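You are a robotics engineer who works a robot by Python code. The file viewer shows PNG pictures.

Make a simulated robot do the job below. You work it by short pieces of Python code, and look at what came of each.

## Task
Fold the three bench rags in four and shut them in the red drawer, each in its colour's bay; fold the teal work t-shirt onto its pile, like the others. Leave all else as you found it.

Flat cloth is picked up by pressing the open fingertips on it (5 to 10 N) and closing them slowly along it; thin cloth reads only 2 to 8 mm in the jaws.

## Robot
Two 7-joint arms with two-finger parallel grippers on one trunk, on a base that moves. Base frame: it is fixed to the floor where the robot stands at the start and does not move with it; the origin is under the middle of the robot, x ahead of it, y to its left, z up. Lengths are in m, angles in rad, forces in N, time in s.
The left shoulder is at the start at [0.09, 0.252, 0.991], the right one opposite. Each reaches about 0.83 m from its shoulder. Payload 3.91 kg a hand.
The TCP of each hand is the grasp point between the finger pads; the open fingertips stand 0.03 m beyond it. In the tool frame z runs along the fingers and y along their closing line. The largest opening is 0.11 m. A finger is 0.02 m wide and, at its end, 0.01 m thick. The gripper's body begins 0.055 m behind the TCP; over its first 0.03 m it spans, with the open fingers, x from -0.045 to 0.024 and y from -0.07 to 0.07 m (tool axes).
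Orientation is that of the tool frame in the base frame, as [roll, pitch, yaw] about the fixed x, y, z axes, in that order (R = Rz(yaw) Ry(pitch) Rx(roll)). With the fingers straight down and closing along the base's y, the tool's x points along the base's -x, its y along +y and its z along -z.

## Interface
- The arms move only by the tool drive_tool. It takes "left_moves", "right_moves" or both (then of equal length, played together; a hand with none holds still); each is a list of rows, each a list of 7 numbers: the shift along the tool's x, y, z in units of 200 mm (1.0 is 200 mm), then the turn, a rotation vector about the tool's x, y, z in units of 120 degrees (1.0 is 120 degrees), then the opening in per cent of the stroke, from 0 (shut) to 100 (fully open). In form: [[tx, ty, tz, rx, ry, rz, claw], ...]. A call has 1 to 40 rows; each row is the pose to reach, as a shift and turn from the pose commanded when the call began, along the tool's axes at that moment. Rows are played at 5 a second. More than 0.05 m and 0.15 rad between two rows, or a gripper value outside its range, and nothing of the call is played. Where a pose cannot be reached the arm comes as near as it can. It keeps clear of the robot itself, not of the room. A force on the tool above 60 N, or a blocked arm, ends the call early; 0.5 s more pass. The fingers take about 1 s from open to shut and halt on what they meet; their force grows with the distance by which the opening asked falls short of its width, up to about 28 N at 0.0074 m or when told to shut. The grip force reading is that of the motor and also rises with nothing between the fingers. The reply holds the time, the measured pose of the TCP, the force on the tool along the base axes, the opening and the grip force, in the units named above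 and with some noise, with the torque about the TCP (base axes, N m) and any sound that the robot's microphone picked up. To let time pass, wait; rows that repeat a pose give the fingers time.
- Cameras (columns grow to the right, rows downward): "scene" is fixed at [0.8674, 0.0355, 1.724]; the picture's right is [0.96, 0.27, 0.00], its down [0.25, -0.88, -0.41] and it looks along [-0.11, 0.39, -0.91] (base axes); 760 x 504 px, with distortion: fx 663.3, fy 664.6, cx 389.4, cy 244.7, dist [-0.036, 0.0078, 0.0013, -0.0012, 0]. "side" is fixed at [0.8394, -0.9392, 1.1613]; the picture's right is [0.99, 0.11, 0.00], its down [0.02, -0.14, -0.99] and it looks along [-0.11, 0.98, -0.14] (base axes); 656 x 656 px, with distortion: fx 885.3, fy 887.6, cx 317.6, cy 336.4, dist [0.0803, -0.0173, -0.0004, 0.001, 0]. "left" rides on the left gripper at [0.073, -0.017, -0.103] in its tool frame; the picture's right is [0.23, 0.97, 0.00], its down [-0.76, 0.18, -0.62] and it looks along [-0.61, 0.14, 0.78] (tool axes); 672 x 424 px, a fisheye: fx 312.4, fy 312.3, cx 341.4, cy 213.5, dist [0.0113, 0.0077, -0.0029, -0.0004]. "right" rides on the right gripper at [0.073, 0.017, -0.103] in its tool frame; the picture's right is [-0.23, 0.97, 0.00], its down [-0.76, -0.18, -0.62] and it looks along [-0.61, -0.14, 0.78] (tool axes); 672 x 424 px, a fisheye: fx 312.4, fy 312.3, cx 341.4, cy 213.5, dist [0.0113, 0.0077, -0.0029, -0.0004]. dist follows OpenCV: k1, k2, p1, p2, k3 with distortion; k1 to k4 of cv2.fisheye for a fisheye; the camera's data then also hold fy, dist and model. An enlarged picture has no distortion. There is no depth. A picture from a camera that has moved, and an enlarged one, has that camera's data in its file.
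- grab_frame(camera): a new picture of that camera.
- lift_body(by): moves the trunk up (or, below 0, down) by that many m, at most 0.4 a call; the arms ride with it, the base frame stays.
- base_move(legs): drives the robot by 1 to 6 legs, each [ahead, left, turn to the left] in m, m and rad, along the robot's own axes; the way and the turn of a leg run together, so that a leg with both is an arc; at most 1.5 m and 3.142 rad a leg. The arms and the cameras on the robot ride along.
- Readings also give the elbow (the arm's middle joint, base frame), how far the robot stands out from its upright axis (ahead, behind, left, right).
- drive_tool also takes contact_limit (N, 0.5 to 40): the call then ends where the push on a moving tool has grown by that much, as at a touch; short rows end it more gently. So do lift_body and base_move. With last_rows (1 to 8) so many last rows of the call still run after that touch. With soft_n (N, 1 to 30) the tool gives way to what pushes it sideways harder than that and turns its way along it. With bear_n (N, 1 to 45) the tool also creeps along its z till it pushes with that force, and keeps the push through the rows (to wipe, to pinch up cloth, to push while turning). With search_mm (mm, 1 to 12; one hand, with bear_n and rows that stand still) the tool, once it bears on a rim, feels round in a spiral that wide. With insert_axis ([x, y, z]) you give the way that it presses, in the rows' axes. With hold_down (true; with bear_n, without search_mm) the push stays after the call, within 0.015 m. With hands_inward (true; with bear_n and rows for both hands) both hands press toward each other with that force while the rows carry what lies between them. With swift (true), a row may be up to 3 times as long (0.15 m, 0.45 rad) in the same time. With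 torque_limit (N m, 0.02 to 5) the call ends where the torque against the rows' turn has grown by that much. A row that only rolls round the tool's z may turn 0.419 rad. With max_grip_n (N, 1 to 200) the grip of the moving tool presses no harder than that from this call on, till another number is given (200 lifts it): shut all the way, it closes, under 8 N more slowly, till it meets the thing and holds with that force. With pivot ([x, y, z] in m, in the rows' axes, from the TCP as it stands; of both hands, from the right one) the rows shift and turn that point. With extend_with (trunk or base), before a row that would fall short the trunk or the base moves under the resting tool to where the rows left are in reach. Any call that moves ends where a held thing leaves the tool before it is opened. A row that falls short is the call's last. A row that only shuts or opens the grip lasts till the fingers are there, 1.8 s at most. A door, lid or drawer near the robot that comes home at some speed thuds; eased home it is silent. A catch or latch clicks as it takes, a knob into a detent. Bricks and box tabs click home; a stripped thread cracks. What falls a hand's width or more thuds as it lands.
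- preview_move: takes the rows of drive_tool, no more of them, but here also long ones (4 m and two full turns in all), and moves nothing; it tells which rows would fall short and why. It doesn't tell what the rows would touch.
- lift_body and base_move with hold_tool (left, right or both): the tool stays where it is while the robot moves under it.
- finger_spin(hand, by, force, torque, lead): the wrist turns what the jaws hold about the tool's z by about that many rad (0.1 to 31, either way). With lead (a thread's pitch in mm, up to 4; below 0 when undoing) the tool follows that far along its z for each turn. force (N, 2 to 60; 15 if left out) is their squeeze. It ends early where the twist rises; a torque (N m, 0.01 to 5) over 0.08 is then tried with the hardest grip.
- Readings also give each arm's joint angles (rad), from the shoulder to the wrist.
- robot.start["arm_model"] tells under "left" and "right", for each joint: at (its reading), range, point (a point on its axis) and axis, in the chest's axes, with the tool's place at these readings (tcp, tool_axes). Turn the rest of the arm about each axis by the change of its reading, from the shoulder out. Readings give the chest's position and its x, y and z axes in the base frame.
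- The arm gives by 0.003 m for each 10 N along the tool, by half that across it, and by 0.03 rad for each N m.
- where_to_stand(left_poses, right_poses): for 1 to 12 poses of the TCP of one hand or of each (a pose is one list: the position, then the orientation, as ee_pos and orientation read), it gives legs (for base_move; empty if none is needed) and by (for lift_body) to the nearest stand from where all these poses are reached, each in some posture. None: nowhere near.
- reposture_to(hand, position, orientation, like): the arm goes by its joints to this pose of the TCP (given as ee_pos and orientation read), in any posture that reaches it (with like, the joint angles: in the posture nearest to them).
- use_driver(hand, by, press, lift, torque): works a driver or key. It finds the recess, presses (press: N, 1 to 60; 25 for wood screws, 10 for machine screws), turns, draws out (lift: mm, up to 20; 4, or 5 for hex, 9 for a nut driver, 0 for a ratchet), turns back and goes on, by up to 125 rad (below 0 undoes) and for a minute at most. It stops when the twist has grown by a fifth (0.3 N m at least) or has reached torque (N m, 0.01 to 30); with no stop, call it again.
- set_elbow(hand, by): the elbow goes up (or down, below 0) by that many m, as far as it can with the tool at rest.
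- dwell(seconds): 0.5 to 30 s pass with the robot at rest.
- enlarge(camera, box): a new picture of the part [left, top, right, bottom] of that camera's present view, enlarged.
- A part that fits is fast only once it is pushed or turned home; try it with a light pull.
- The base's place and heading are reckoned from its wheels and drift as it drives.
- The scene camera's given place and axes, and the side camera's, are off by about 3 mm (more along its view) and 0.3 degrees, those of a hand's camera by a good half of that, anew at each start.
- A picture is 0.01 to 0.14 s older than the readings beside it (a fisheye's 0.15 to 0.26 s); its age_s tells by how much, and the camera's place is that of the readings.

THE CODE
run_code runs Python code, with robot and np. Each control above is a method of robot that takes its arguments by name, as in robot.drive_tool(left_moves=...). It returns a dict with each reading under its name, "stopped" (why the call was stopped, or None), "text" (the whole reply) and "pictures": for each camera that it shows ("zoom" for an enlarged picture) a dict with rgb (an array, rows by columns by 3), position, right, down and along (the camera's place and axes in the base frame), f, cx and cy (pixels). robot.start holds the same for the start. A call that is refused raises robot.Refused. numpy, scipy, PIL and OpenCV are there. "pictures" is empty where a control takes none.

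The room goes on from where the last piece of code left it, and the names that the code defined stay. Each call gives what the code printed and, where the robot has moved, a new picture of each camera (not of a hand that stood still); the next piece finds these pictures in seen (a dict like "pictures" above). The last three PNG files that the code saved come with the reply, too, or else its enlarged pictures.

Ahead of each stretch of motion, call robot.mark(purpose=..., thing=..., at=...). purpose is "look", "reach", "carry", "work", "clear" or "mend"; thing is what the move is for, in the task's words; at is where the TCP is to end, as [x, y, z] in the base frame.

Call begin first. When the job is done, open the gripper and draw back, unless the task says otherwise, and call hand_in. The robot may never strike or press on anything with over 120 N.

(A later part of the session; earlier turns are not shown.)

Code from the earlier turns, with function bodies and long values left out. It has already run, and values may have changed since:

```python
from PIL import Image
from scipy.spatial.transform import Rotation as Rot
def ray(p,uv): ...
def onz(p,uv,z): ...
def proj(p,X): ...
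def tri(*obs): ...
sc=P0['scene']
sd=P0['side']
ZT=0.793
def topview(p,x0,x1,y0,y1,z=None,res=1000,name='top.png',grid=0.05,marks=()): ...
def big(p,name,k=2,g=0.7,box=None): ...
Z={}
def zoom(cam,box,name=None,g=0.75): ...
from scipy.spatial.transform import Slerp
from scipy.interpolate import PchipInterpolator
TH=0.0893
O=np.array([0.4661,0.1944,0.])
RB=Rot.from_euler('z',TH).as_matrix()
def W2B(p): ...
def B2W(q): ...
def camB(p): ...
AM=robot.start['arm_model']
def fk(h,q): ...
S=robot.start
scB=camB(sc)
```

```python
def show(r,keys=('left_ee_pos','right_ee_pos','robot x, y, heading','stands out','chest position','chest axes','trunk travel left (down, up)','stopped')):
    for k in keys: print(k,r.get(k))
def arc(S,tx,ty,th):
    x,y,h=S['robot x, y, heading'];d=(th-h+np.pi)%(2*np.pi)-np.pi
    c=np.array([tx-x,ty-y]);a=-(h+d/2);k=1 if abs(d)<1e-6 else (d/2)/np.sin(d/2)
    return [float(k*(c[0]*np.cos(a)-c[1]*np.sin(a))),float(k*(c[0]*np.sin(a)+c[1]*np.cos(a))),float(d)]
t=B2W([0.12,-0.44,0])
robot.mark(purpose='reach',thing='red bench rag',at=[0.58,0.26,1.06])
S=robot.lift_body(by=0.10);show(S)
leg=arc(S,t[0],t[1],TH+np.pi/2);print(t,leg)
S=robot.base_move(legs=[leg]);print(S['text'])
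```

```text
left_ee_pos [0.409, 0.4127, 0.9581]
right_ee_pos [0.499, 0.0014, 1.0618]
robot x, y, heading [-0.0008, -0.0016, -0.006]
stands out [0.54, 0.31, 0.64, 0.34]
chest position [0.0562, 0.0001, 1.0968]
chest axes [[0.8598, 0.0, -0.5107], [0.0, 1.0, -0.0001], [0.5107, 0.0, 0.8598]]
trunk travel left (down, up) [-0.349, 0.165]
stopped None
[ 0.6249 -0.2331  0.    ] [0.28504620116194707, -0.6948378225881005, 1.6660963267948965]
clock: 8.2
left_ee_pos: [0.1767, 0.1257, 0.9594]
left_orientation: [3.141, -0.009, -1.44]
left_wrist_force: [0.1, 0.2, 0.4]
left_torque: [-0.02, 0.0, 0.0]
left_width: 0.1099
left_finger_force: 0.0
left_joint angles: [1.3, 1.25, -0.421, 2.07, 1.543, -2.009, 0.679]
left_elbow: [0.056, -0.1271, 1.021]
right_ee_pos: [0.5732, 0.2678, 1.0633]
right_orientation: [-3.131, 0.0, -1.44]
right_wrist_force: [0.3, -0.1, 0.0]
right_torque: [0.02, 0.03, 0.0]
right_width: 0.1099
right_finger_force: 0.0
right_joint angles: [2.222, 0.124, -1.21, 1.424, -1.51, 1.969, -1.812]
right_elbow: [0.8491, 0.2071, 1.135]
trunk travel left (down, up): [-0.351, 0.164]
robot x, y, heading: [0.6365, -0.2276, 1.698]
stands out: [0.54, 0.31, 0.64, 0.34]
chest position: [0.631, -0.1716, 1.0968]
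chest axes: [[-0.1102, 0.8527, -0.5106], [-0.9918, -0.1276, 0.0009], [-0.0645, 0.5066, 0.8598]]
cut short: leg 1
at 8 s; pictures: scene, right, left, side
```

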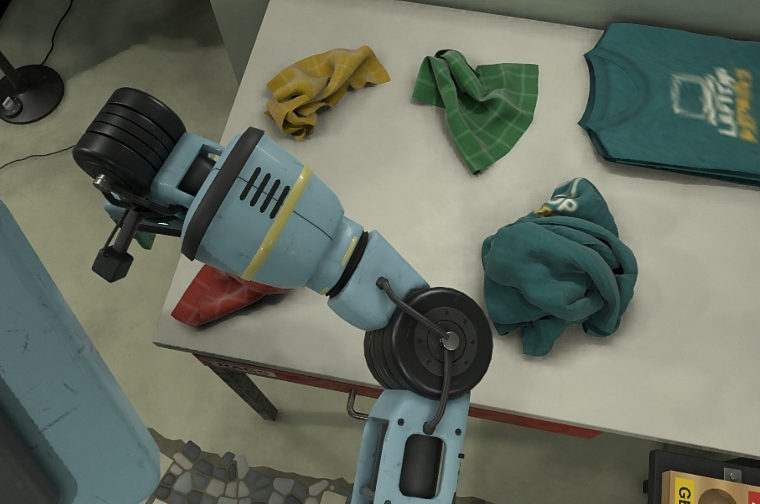

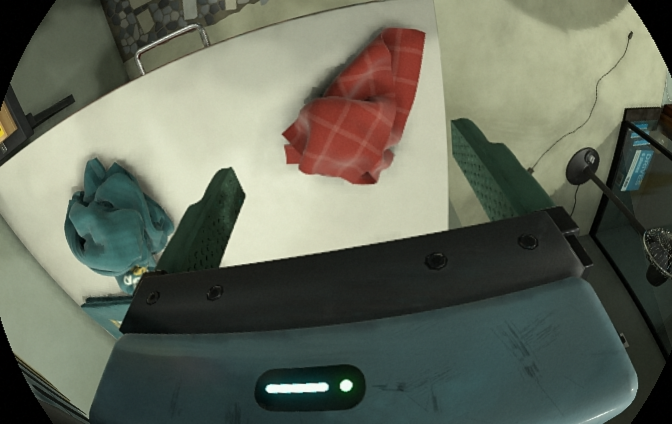

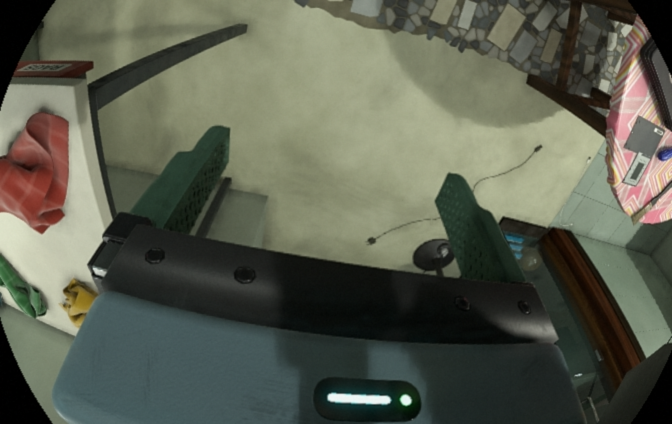

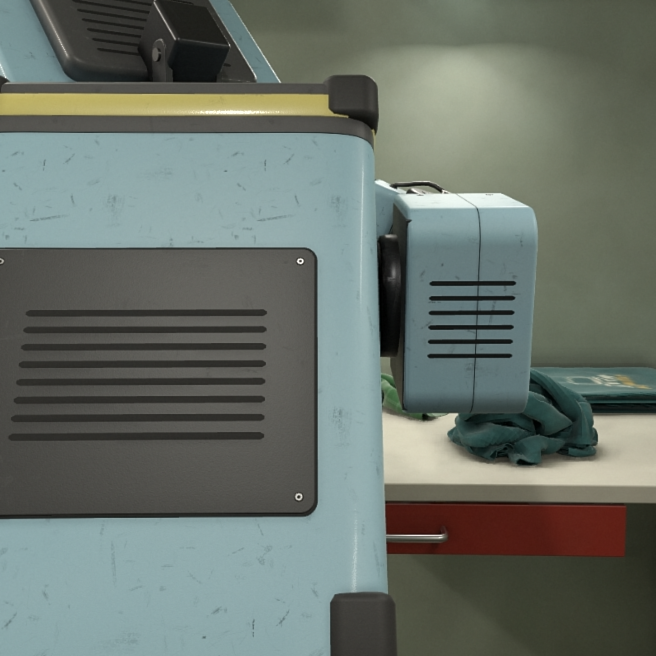

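```python
print(S['stopped'],[k for k in S.keys()])
CAL=dict(dx=0.,dy=0.,dth=0.,dz=0.)   # told base frame -> bench frame correction
def RO(): return Rot.from_euler('z',CAL['dth']).as_matrix()@RB.T
PIV=np.array([0.25,0.2,0])
def O2B(p):
    q=W2B(p)-PIV; return q@Rot.from_euler('z',CAL['dth']).as_matrix().T+PIV+[CAL['dx'],CAL['dy'],CAL['dz']]
def B2O(q):
    q=np.array(q,float)-[CAL['dx'],CAL['dy'],CAL['dz']]-PIV
    return B2W(q@Rot.from_euler('z',CAL['dth']).as_matrix()+PIV)
def camH(p):
    q=dict(p);q['position']=O2B(p['position'])
    for k in('right','down','along'): q[k]=RO()@np.array(p[k])
    return q
def cam(n,fresh=False):
    p=robot.grab_frame(camera=n)['pictures'][n] if fresh else seen[n]
    return camH(p) if n in('left','right') else camB(p)
topview(cam('right'),-0.1,0.8,-0.1,0.5,res=1200,name='a.png');
topview(cam('left'),-0.1,0.8,-0.1,0.5,res=1200,name='b.png');
topview(scB,-0.1,0.8,-0.1,0.5,res=1200,name='c.png');
print(O2B(S['robot x, y, heading'][:2]+[0]))
```

```text
None ['stopped', 'text', 'clock', 'left_ee_pos', 'left_orientation', 'left_wrist_force', 'left_torque', 'left_width', 'left_finger_force', 'left_joint angles', 'left_elbow', 'right_ee_pos', 'right_orientation', 'right_wrist_force', 'right_torque', 'right_width', 'right_finger_force', 'right_joint angles', 'right_elbow', 'trunk travel left (down, up)', 'robot x, y, heading', 'stands out', 'chest position', 'chest axes', 'cut short', 'pictures']
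[ 0.1321 -0.4355  0.    ]
at 8 s; pictures: a.png, b.png, c.png
```

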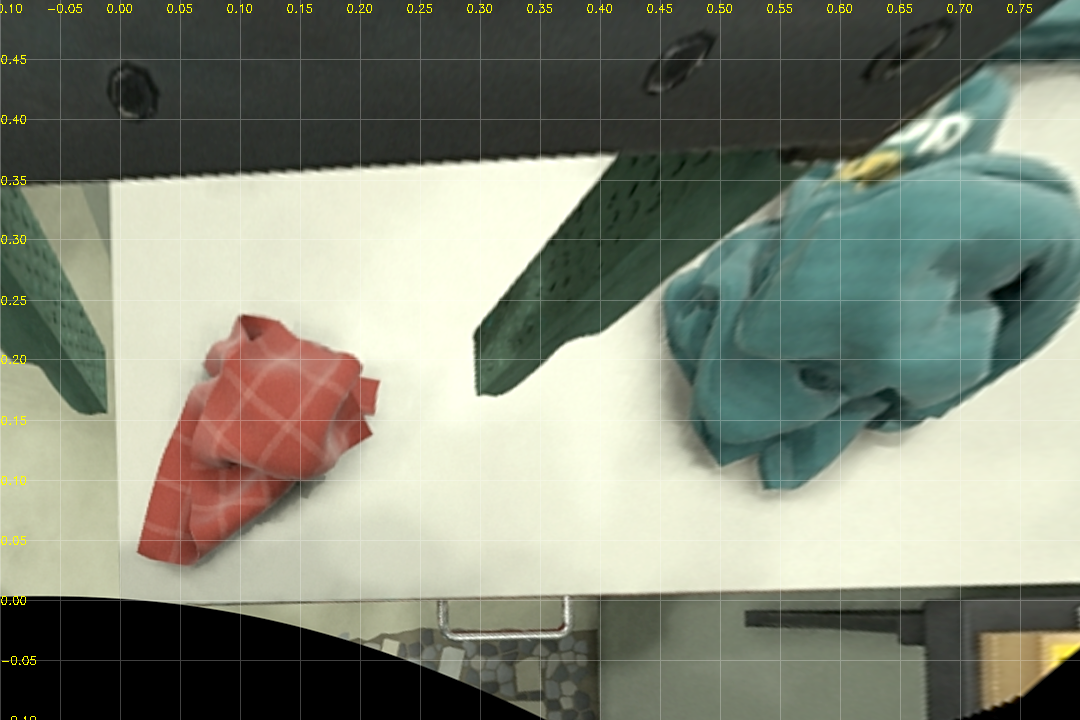

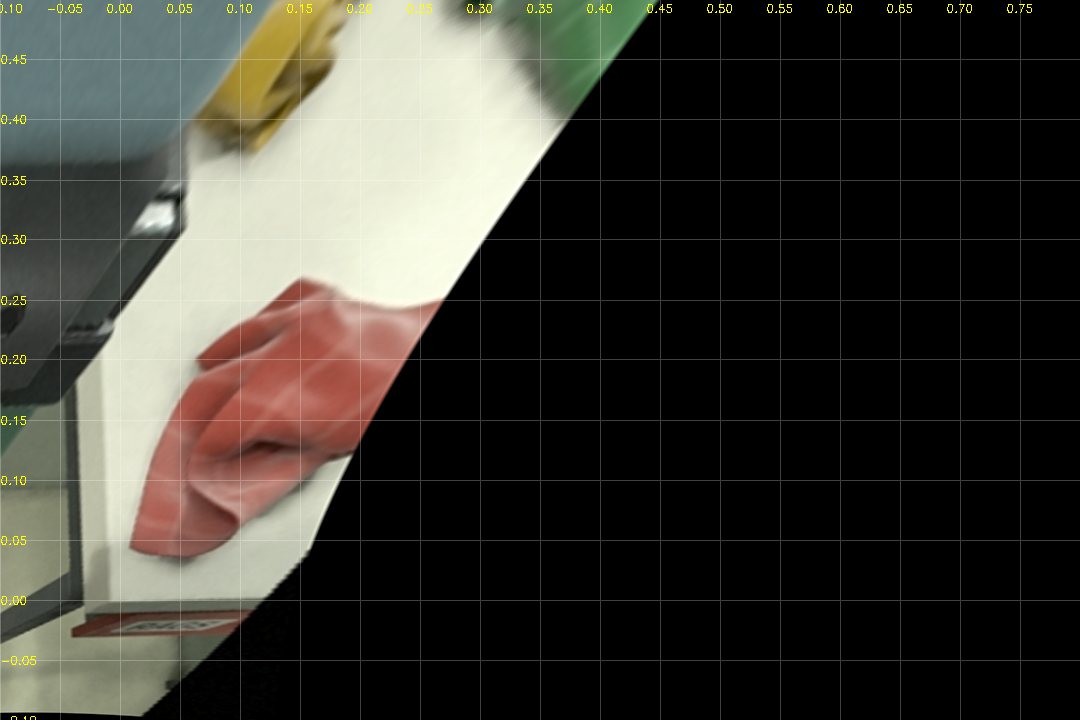

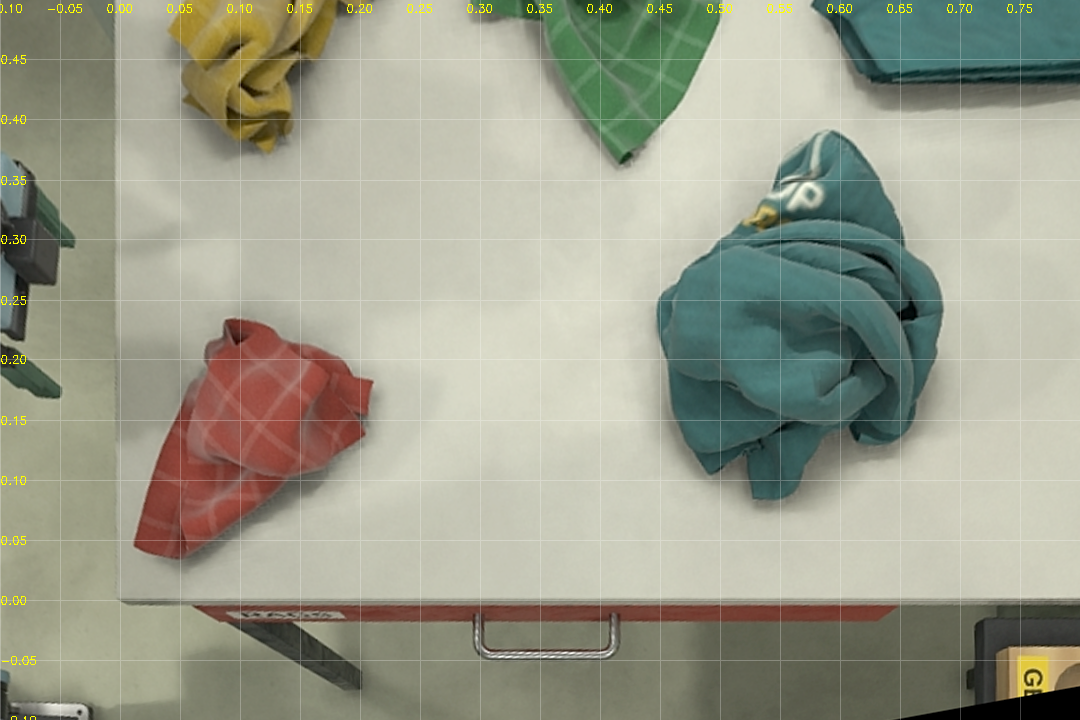

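```python
print(S['cut short'])
PR1=seen['right'];PL1=seen['left']
zoom('right',[0,40,160,190],'z1');zoom('scene',[600,400,760,504],'z2');zoom('right',[265,10,445,200],'z3');
print(cam('right')['position'])
```

```text
leg 1
[ 0.099  -0.0093  1.1659]
at 8 s; pictures: z1.png, z2.png, z3.png
```

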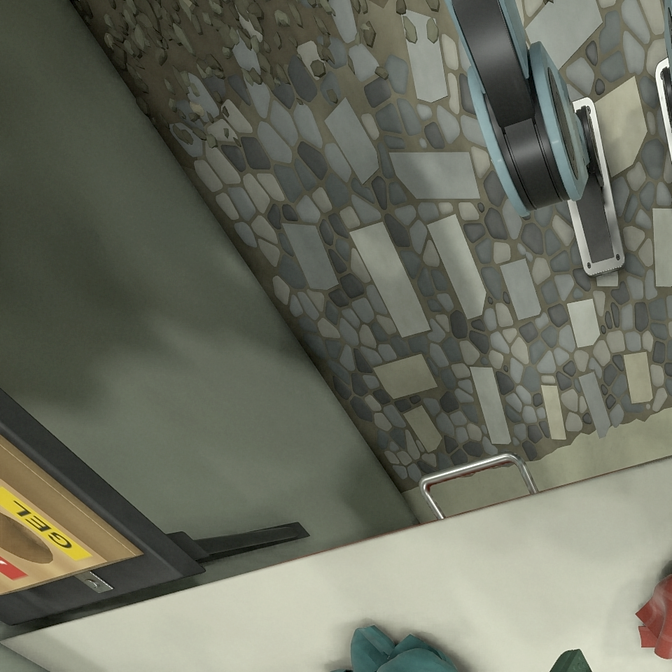

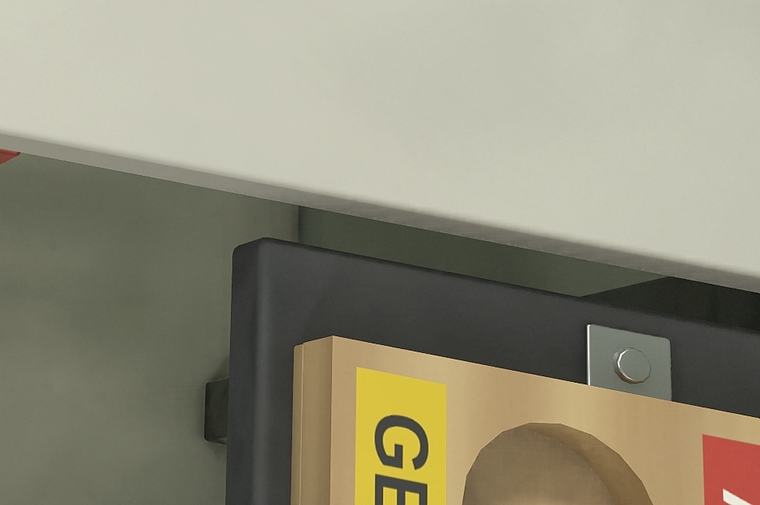

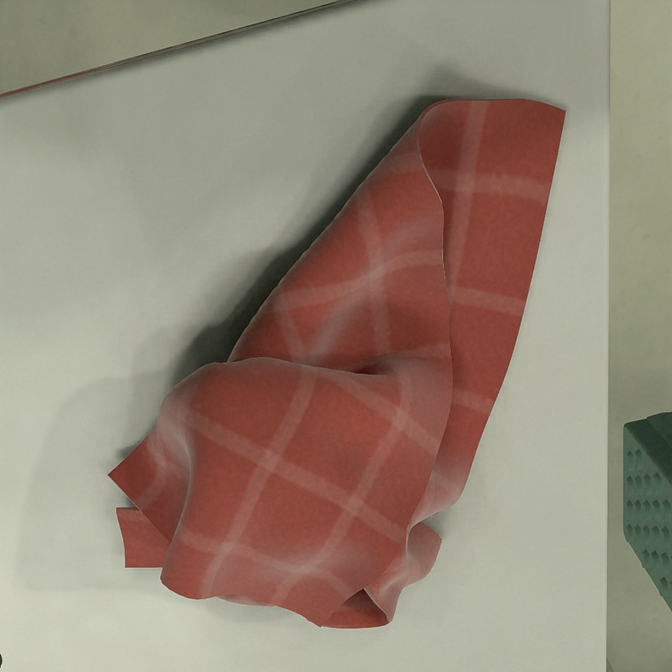

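```python
z1=camH(Z['z1']);z2=camB(Z['z2']);z3=camH(Z['z3'])
print('toe',onz(z1,(605,272),0.02),'heel',onz(z1,(583,100),0.02))
print('wall',onz(z1,[(400,490),(200,195),(70,0)],0))
print('shelf',tri((z1,(190,575)),(z2,(262,240))),tri((z1,(143,553)),(z2,(332,337))),tri((z1,(95,582)),(z2,(632,367))))
e=onz(z1,[(0,641),(200,586),(400,531),(672,456)],ZT);print(e)
e2=onz(z3,[(609,0),(607,670)],ZT);print(e2)
print(onz(z3,[(565,110),(108,474),(117,508),(125,567)],ZT))
rz=camB(Z['red']);print(onz(rz,[(83,429),(617,298),(657,201),(630,263)],ZT))
rs=camB(Z['reds'])
print(tri((rz,(83,429)),(rs,(28,481))),tri((rz,(657,201)),(rs,(626,353))),tri((rz,(617,298)),(rs,(609,384))))
zoom('right',[0,100,200,330],'z4');
```

```text
toe [ 0.2598 -0.3305  0.02  ] heel [ 0.2276 -0.524   0.02  ]
wall [[ 1.0279 -0.0614  0.    ]
 [ 1.0473 -0.5887  0.    ]
 [ 1.0507 -0.7825  0.    ]]
shelf (array([ 0.7316, -0.005 ,  0.7674]), [0.0066, 0.0066]) (array([ 0.7506, -0.0326,  0.772 ]), [0.004, 0.004]) (array([ 0.8353, -0.0215,  0.7787]), [0.0082, 0.0082])
[[ 1.0399  0.0219  0.793 ]
 [ 0.697   0.0129  0.793 ]
 [ 0.4234  0.0057  0.793 ]
 [ 0.1294 -0.0022  0.793 ]]
[[-0.0003  0.0122  0.793 ]
 [-0.0081  0.2869  0.793 ]]
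[[0.0136 0.0399 0.793 ]
 [0.2101 0.1384 0.793 ]
 [0.2111 0.1547 0.793 ]
 [0.2165 0.1845 0.793 ]]
[[0.0121 0.0442 0.793 ]
 [0.2057 0.1374 0.793 ]
 [0.2118 0.1818 0.793 ]
 [0.2073 0.1531 0.793 ]]
(array([0.014 , 0.0437, 0.7953]), [0.0008, 0.0008]) (array([0.2148, 0.1764, 0.8065]), [0.0004, 0.0004]) (array([0.2095, 0.1324, 0.8066]), [0.0012, 0.0012])
at 8 s; pictures: z4.png
```

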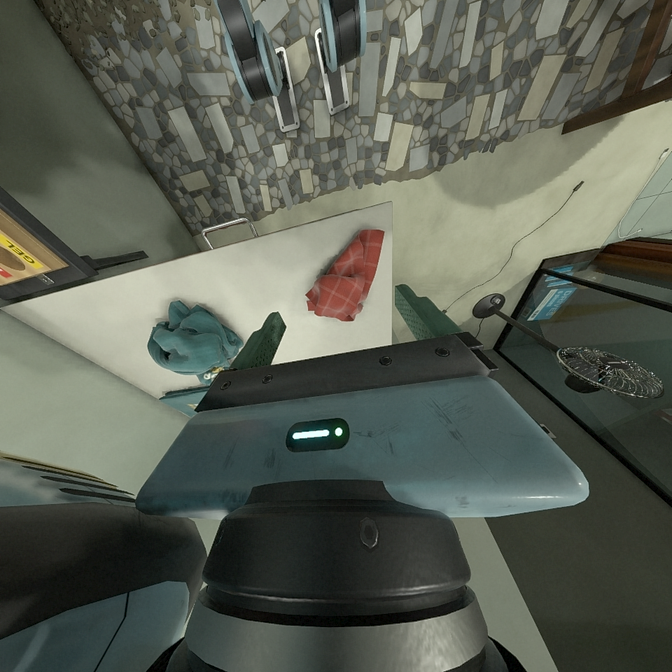

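```python
CAL.update(dx=0.004,dy=-0.002,dth=-0.027)
N0=np.array([[0,-1,0],[-1,0,0],[0,0,-1.]]).T
def ori(psi=0,tilt=0,roll=0):
    return Rot.from_euler('z',psi,degrees=True).as_matrix()@Rot.from_euler('x',tilt,degrees=True).as_matrix()@Rot.from_euler('y',roll,degrees=True).as_matrix()@N0
def pose(h):
    return O2B(S[h+'_ee_pos']),RO()@Rot.from_euler('xyz',S[h+'_orientation']).as_matrix()
GR={'left':100.,'right':100.}
def tip(h):
    p,R=pose(h);return p+0.03*R[:,2]
def W(u,v,hz,psi=0,tilt=0,g=None,roll=0,R=None):
    "waypoint by fingertip place, hz = height of the tip over the bench; g = opening in m"
    R=ori(psi,tilt,roll) if R is None else R
    return (np.array([u,v,ZT+hz])-0.03*R[:,2],R,None if g is None else min(100.,g/0.11*100))
def plan(L=None,R=None,step=0.04,ang=0.13,lin=False):
    hs={h:w for h,w in(('left',L),('right',R)) if w}
    n=max(len(w) for w in hs.values());K={}
    for h,w in hs.items():
        p,Rm=pose(h);k=[(p,Rm,GR[h])]
        for x in list(w)+[None]*(n-len(w)):
            k.append(k[-1] if x is None else (x[0],x[1],k[-1][2] if x[2] is None else x[2]))
        K[h]=k
    st=np.broadcast_to(step,n);cnt=[]
    for i in range(n):
        c=1
        for k in K.values():
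            c=max(c,np.linalg.norm(k[i+1][0]-k[i][0])/st[i],Rot.from_matrix(k[i][1].T@k[i+1][1]).magnitude()/ang,abs(k[i+1][2]-k[i][2])/25)
        cnt.append(c)
    for it in range(30):
        T=np.r_[0,np.cumsum(cnt)];m=int(np.ceil(T[-1]*1.04**it));ts=np.linspace(0,T[-1],m+1);out={};ok=True;ab={}
        for h,k in K.items():
            P=np.array([x[0] for x in k])
            ps=np.stack([np.interp(ts,T,P[:,j]) for j in range(3)],1) if lin else PchipInterpolator(T,P)(ts)
            rs=Slerp(T,Rot.from_matrix([x[1] for x in k]))(np.clip(ts,0,T[-1]));gs=np.interp(ts,T,[x[2] for x in k])
            if np.linalg.norm(np.diff(ps,axis=0),axis=1).max()>0.049 or (rs[:-1].inv()*rs[1:]).magnitude().max()>0.147: ok=False
            ab[h]=(ps,rs,gs)
        if ok: break
    return ab
def rows(ab,a,b):
    out={}
    for h,(ps,rs,gs) in ab.items():
        R0=rs[a].as_matrix()
        out[h+'_moves']=[[*map(float,R0.T@(ps[i]-ps[a])/0.2),*map(float,(rs[a].inv()*rs[i]).as_rotvec()/np.radians(120)),float(np.clip(gs[i],0,100))] for i in range(a+1,b+1)]
    return out
def nrows(ab): return len(next(iter(ab.values()))[0])-1
def pv(L=None,R=None,**k):
    ab=plan(L,R,**k);n=nrows(ab)
    if n>40:
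        idx=np.unique(np.round(np.linspace(0,n,41)).astype(int));ab={h:(a[idx],b[idx],c[idx]) for h,(a,b,c) in ab.items()}
    r=robot.preview_move(**rows(ab,0,nrows(ab)));return n,r['text']
def st():
    for h in('left','right'):
        p,R=pose(h);t=tip(h)
        print(h,'tip',np.round([t[0],t[1],t[2]-ZT],4),'z',R[:,2].round(2),'y',R[:,1].round(2),'w',S[h+'_width'],'gf',S[h+'_finger_force'],'F',(RO()@np.array(S[h+'_wrist_force'])).round(1),'elb',O2B(S[h+'_elbow']).round(2),'q',np.round(S[h+'_joint angles'],2))
    ex={k:v for k,v in S.items() if k not in robot.start and k!='pictures'}
    print('t',S['clock'],'stopped',S['stopped'],ex)
def mark(purpose,thing,w): robot.mark(purpose=purpose,thing=thing,at=[float(x) for x in B2O(w[0])])
robot.mark(purpose='reach',thing='red bench rag',at=[0.55,0.45,1.06])
S=robot.base_move(legs=[[0.19,0.0,-0.01]]);st();print(O2B(S['robot x, y, heading'][:2]+[0]),S['robot x, y, heading'])
print(pv([W(0.04,0.056,0.06,-15,0,0.03)],[W(0.207,0.164,0.08,78,15,0.03)]))
```

```text
left tip [-0.2936  0.1674  0.135 ] z [ 0.   -0.01 -1.  ] y [-1. -0. -0.] w 0.1099 gf 0.0 F [ 0.2  0.9 -0.2] elb [-0.44 -0.07  1.02] q [ 1.3   1.25 -0.42  2.07  1.54 -2.01  0.68]
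right tip [0.1184 0.2586 0.2386] z [ 0.01 -0.   -1.  ] y [-1.   -0.   -0.01] w 0.1099 gf 0.0 F [-0.1  0.3 -0.1] elb [0.38 0.16 1.13] q [ 2.22  0.12 -1.21  1.42 -1.51  1.97 -1.81]
t 9.6 stopped None {}
[ 0.1168 -0.2445  0.    ] [0.6123, -0.0395, 1.685]
(11, 'every row is in reach')
at 10 s; pictures: scene, right, left, side
```

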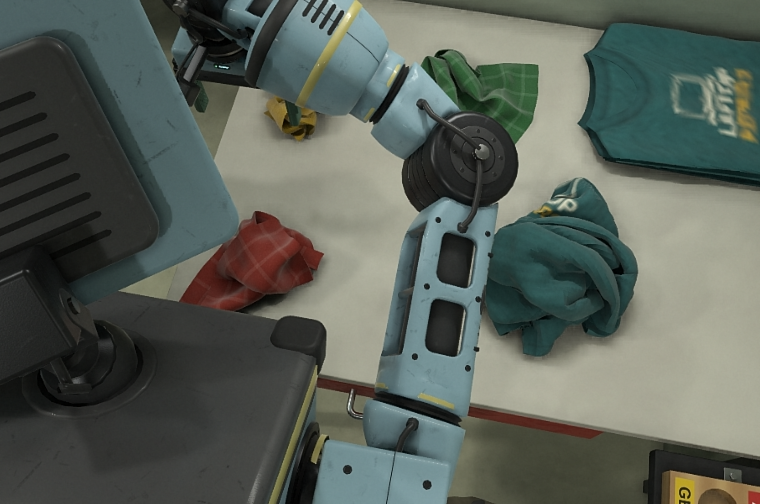

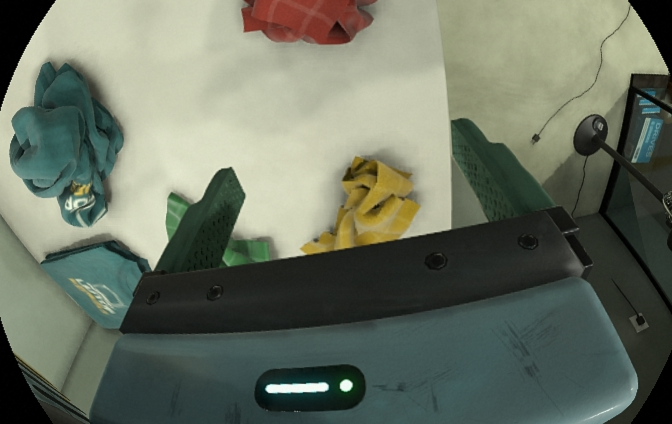

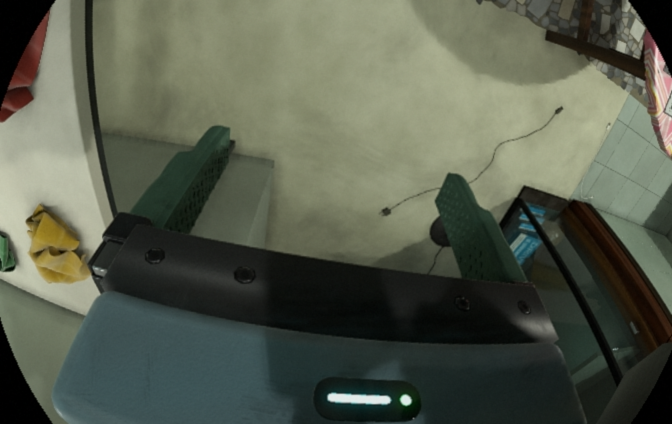

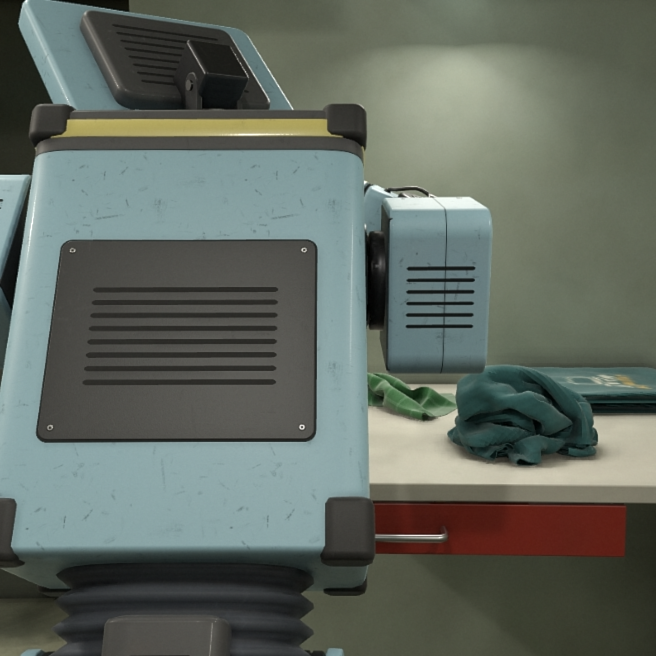

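```python
def wide(h,name=None):
    p=robot.enlarge(camera=h,box=[0,0,672,424])['pictures']['zoom'];return camH(p)
zoom('right',[290,140,430,270],'y2');y2=camH(Z['y2'])
topview(cam('right'),-0.05,0.75,0.1,0.7,res=1300,name='a.png');
topview(scB,-0.05,0.75,0.1,0.7,res=1300,name='c.png');
```

```text
at 10 s; pictures: y2.png, a.png, c.png
```

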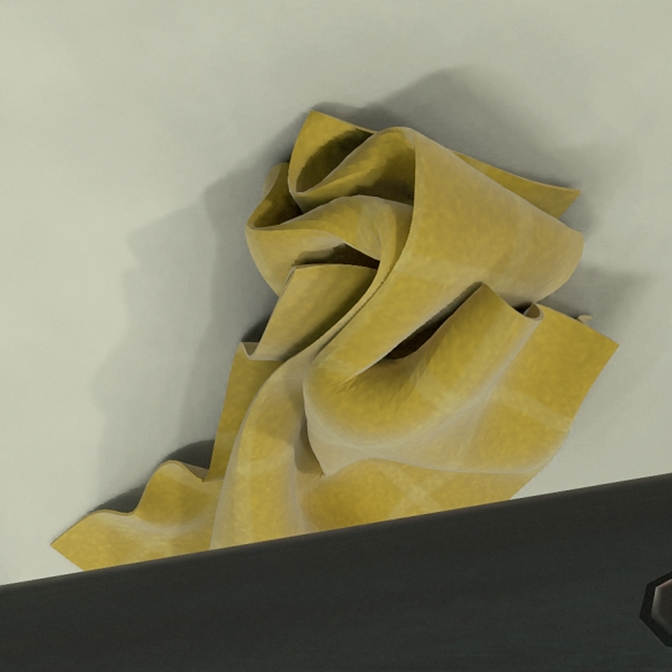

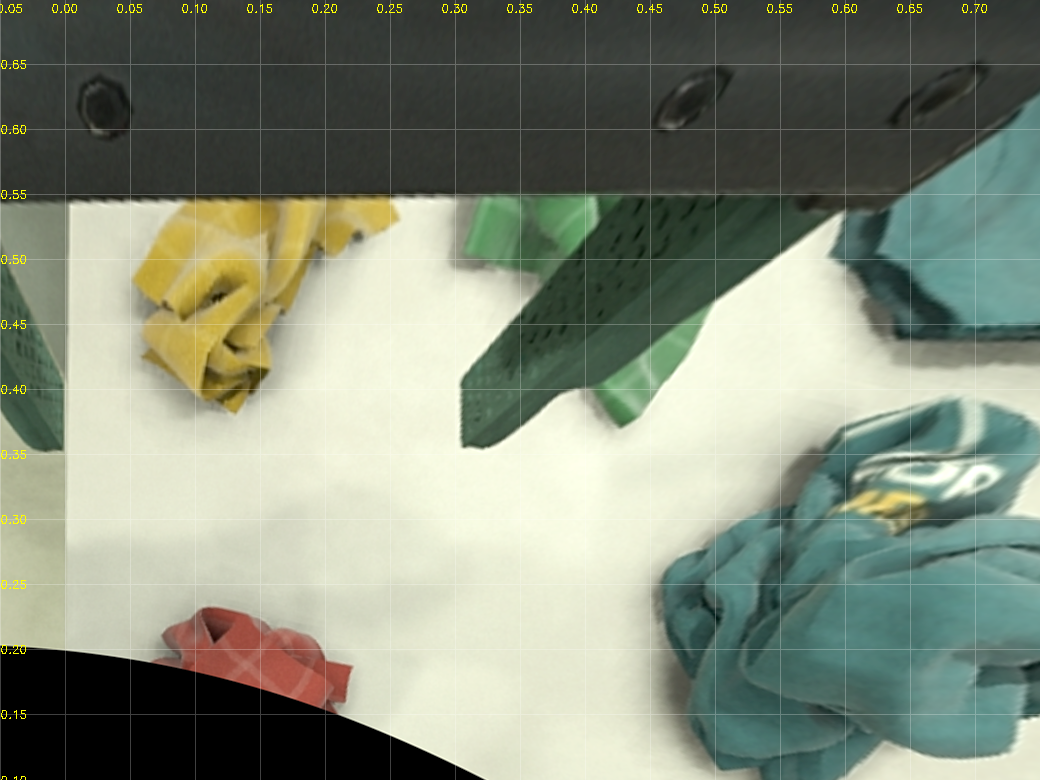

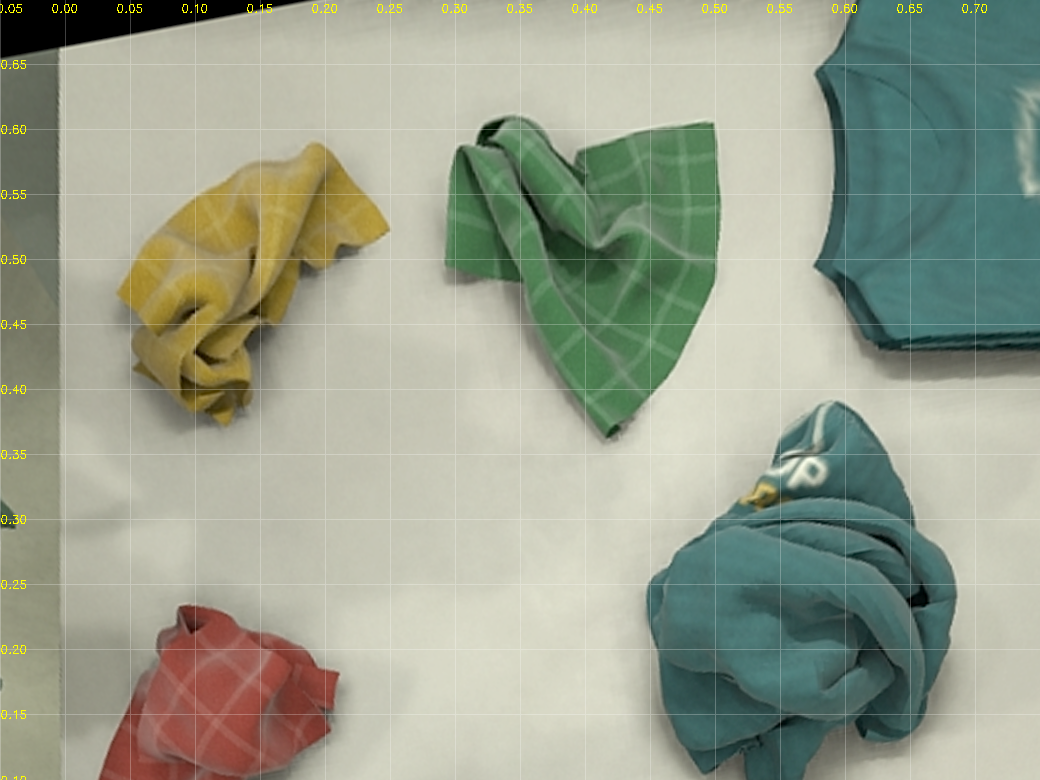

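```python
CAL.update(dx=-0.002,dy=-0.007)
def go(L=None,R=None,step=0.04,ang=0.13,lin=False,force=False,quiet=False,**kw):
    global S
    ab=plan(L,R,step=step,ang=ang,lin=lin);n=nrows(ab)
    _,txt=pv(L,R,step=step,ang=ang,lin=lin)
    if 'every row is in reach' not in txt:
        print('PREVIEW',txt)
        if not force: raise RuntimeError('not in reach')
    k=int(np.ceil(n/40));cuts=np.round(np.linspace(0,n,k+1)).astype(int)
    for a,b in zip(cuts[:-1],cuts[1:]):
        S=robot.drive_tool(**rows(ab,a,b),**kw)
        for h in ab: GR[h]=float(ab[h][2][b])
        if S['stopped']: print('STOPPED',S['stopped']);break
    if not quiet: st()
    return not S['stopped']
wl=W(0.039,0.057,0.05,-15,0,0.03);wr=W(0.209,0.163,0.06,78,15,0.03)
mark('reach','red bench rag',wl)
go([wl],[wr])
zoom('left',[220,40,460,260],'a');zoom('right',[220,40,460,260],'b');
```

```text
left tip [0.0397 0.0544 0.0502] z [-0.01  0.   -1.  ] y [-0.97  0.26  0.01] w 0.0299 gf 0.0 F [-0.1 -0.2  0.7] elb [-0.25  0.13  1.02] q [ 1.89  0.44 -1.47  2.39  1.44 -1.72  1.66]
right tip [0.2091 0.1608 0.0616] z [-0.25  0.06 -0.97] y [-0.21 -0.98 -0.  ] w 0.0299 gf 0.0 F [-0.4  0.4 -0.2] elb [0.57 0.09 1.11] q [ 2.2   0.73 -1.74  2.22 -1.61  1.19 -3.  ]
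t 12.5 stopped None {"left joints allow a turn about the tool's z of": [4.538, -1.396], "right joints allow a turn about the tool's z of": [5.934, 0.0]}
at 12 s; pictures: scene, right, left, side, a.png, b.png
```

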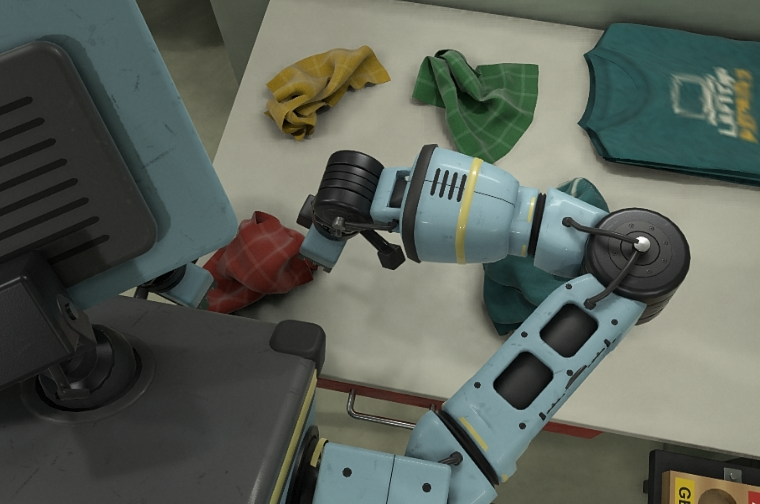

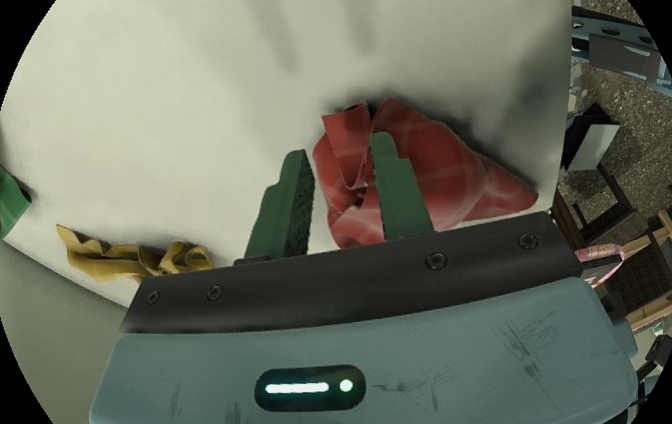

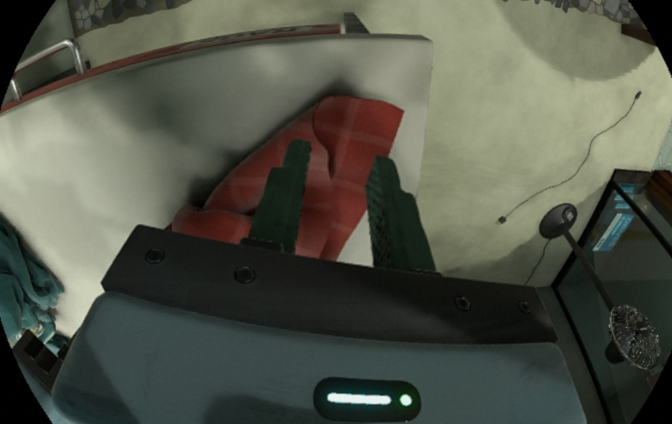

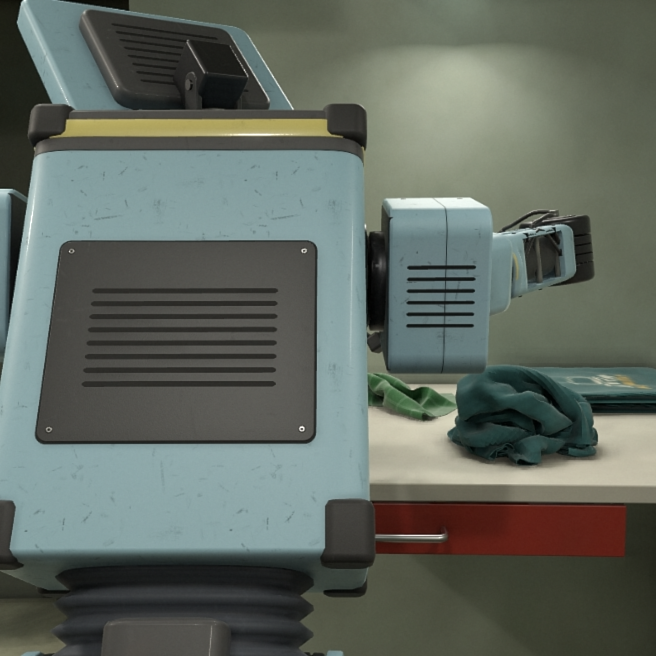

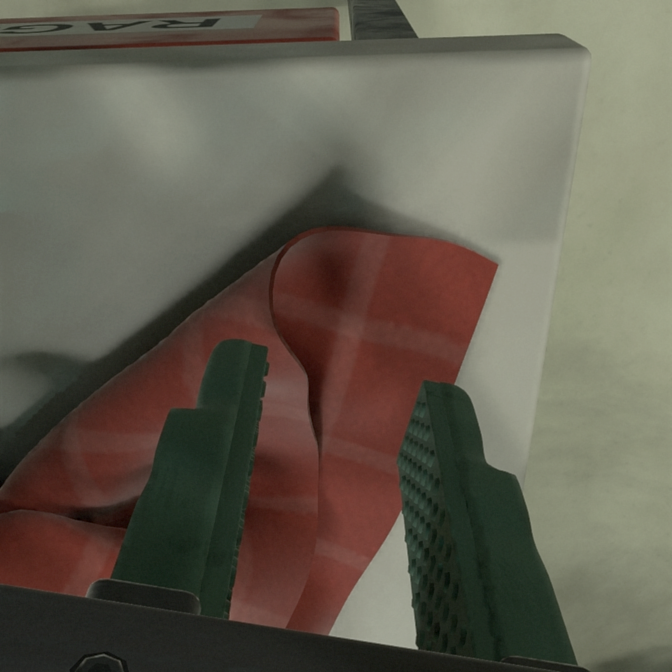

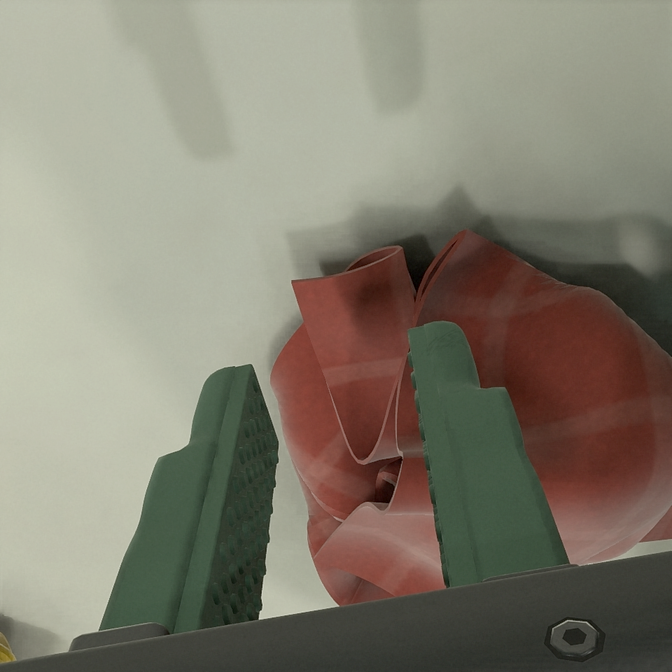

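```python
a=camH(Z['a']);b=camH(Z['b'])
print('A',onz(a,(497,264),ZT+0.002),'table corner',onz(a,(588,55),ZT))
print('C',tri((b,(292,281)),(rz,(657,201))),onz(b,(292,281),0.8065),'B',tri((b,(466,230)),(rz,(617,298))), tri((b,(400,247)),(rz,(630,263))))
def repost(h,w,like):
    global S
    R=RO().T@w[1]
    S=robot.reposture_to(hand=h,position=[float(x) for x in B2O(w[0])],orientation=[float(x) for x in Rot.from_matrix(R).as_euler('xyz')],like=like)
    st()
q=list(S['right_joint angles']);q[4]+=np.pi;q[5]*=-1;q[6]+=np.pi
wr=W(0.222,0.163,0.075,80,15,0.03)
mark('reach','red bench rag',wr)
repost('right',wr,q)
```

```text
A [-0.      0.0458  0.795 ] table corner [-0.0152  0.003   0.793 ]
C (array([0.2177, 0.1683, 0.8223]), [0.0016, 0.0016]) [0.2084 0.1716 0.8065] B (array([0.2107, 0.1281, 0.8192]), [0.0001, 0.0001]) (array([0.2124, 0.1431, 0.8184]), [0.0006, 0.0006])
left tip [0.0393 0.0543 0.0509] z [-0.    0.01 -1.  ] y [-0.97  0.26  0.01] w 0.0299 gf 0.0 F [ 0.1 -0.3  0.6] elb [-0.26  0.13  1.02] q [ 1.89  0.44 -1.47  2.39  1.44 -1.72  1.66]
right tip [0.2225 0.1632 0.0752] z [-0.26  0.04 -0.97] y [-0.17 -0.98  0.  ] w 0.0299 gf 0.1 F [ 0.5 -0.5 -0.1] elb [0.58 0.08 1.1 ] q [ 2.17  0.78 -1.66  2.22  1.57 -1.25  0.04]
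t 17.8 stopped None {}
at 18 s; pictures: scene, right, side
```

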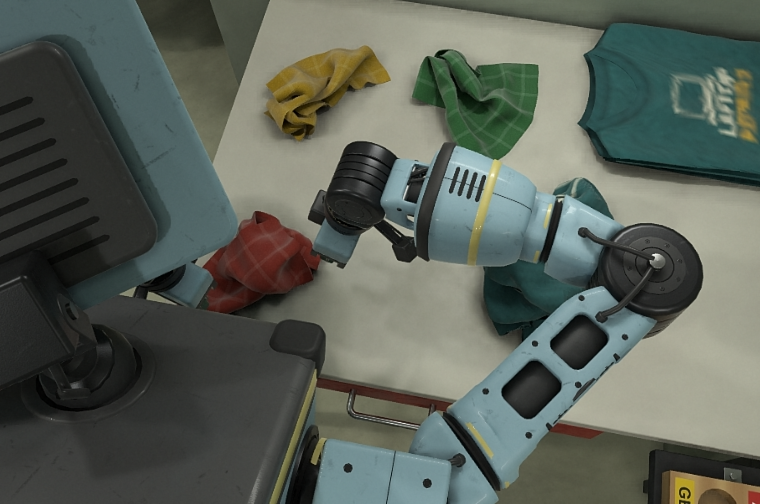

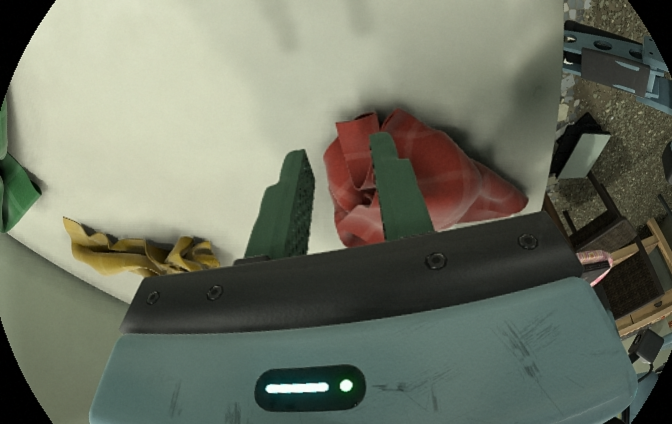

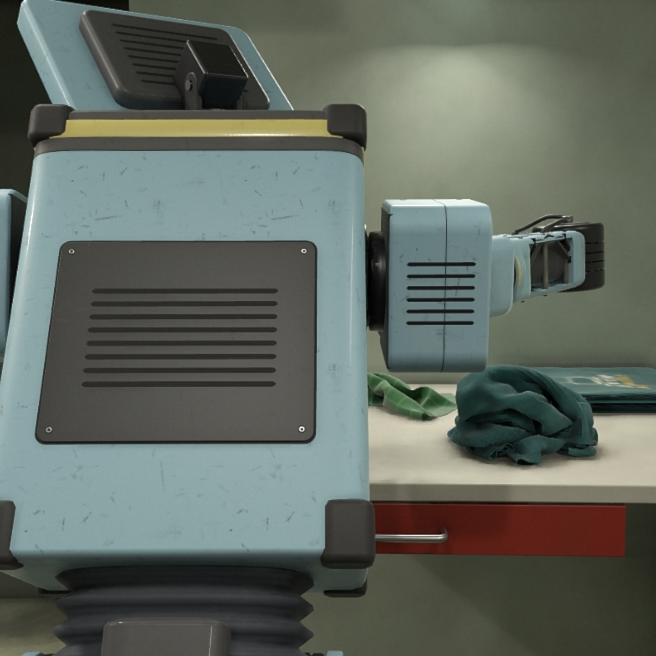

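```python
HO={'left':np.array([0.013,-0.002,0.]),'right':np.array([0.005,0.002,0.])}
def pose(h):
    return O2B(S[h+'_ee_pos'])+HO[h],RO()@Rot.from_euler('xyz',S[h+'_orientation']).as_matrix()
def camH(p,h):
    q=dict(p);q['position']=O2B(p['position'])+HO[h]
    for k in('right','down','along'): q[k]=RO()@np.array(p[k])
    return q
def cam(n,fresh=False):
    p=robot.grab_frame(camera=n)['pictures'][n] if fresh else seen[n]
    return camH(p,n) if n in('left','right') else camB(p)
def zoom(c,box,name=None,g=0.75):
    p=robot.enlarge(camera=c,box=[int(b) for b in box])['pictures']['zoom']
    p=camH(p,c) if c in('left','right') else camB(p)
    if name:
        Z[name]=p
        Image.fromarray(np.clip((p['rgb']/255.)**g*255*1.05,0,255).astype(np.uint8)).save(name+'.png')
    return p
def pinch(hands,F=7,wait=4,n=5):
    global S
    kw={}
    for h in hands:
        g=GR[h];kw[h+'_moves']=[[0]*6+[g]]*wait+[[0]*6+[float(g*(1-(i+1)/n))] for i in range(n)]+[[0]*7]
    S=robot.drive_tool(**kw,bear_n=F)
    for h in hands: GR[h]=0.
    st()
wl=W(0.033,0.054,0.006,-15,0,0.026);wr=W(0.205,0.163,0.006,80,15,0.032)
mark('reach','red bench rag',wl)
go([W(0.032,0.054,0.035,-15,0,0.026),wl],[W(0.21,0.163,0.035,80,15,0.032),wr],step=[0.03,0.015])
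zoom('left',[260,60,440,240],'a');zoom('right',[260,60,440,240],'b');
```

```text
left tip [0.0332 0.054  0.0065] z [-0.  0. -1.] y [-0.97  0.26  0.  ] w 0.0232 gf 0.9 F [ 0.3 -1.2  4. ] elb [-0.28  0.11  1.  ] q [ 1.8   0.53 -1.55  2.4   1.29 -1.67  1.58]
right tip [0.205  0.163  0.0092] z [-0.25  0.05 -0.97] y [-0.17 -0.99 -0.  ] w 0.0328 gf 0.1 F [ 2.6 -0.5  9.6] elb [0.56 0.1  1.07] q [ 2.05  0.7  -1.75  2.17  1.38 -1.16  0.1 ]
t 19.5 stopped None {"left joints allow a turn about the tool's z of": [4.712, -1.571], "right joints allow a turn about the tool's z of": [2.967, -3.142]}
at 19 s; pictures: scene, right, left, side, a.png, b.png
```

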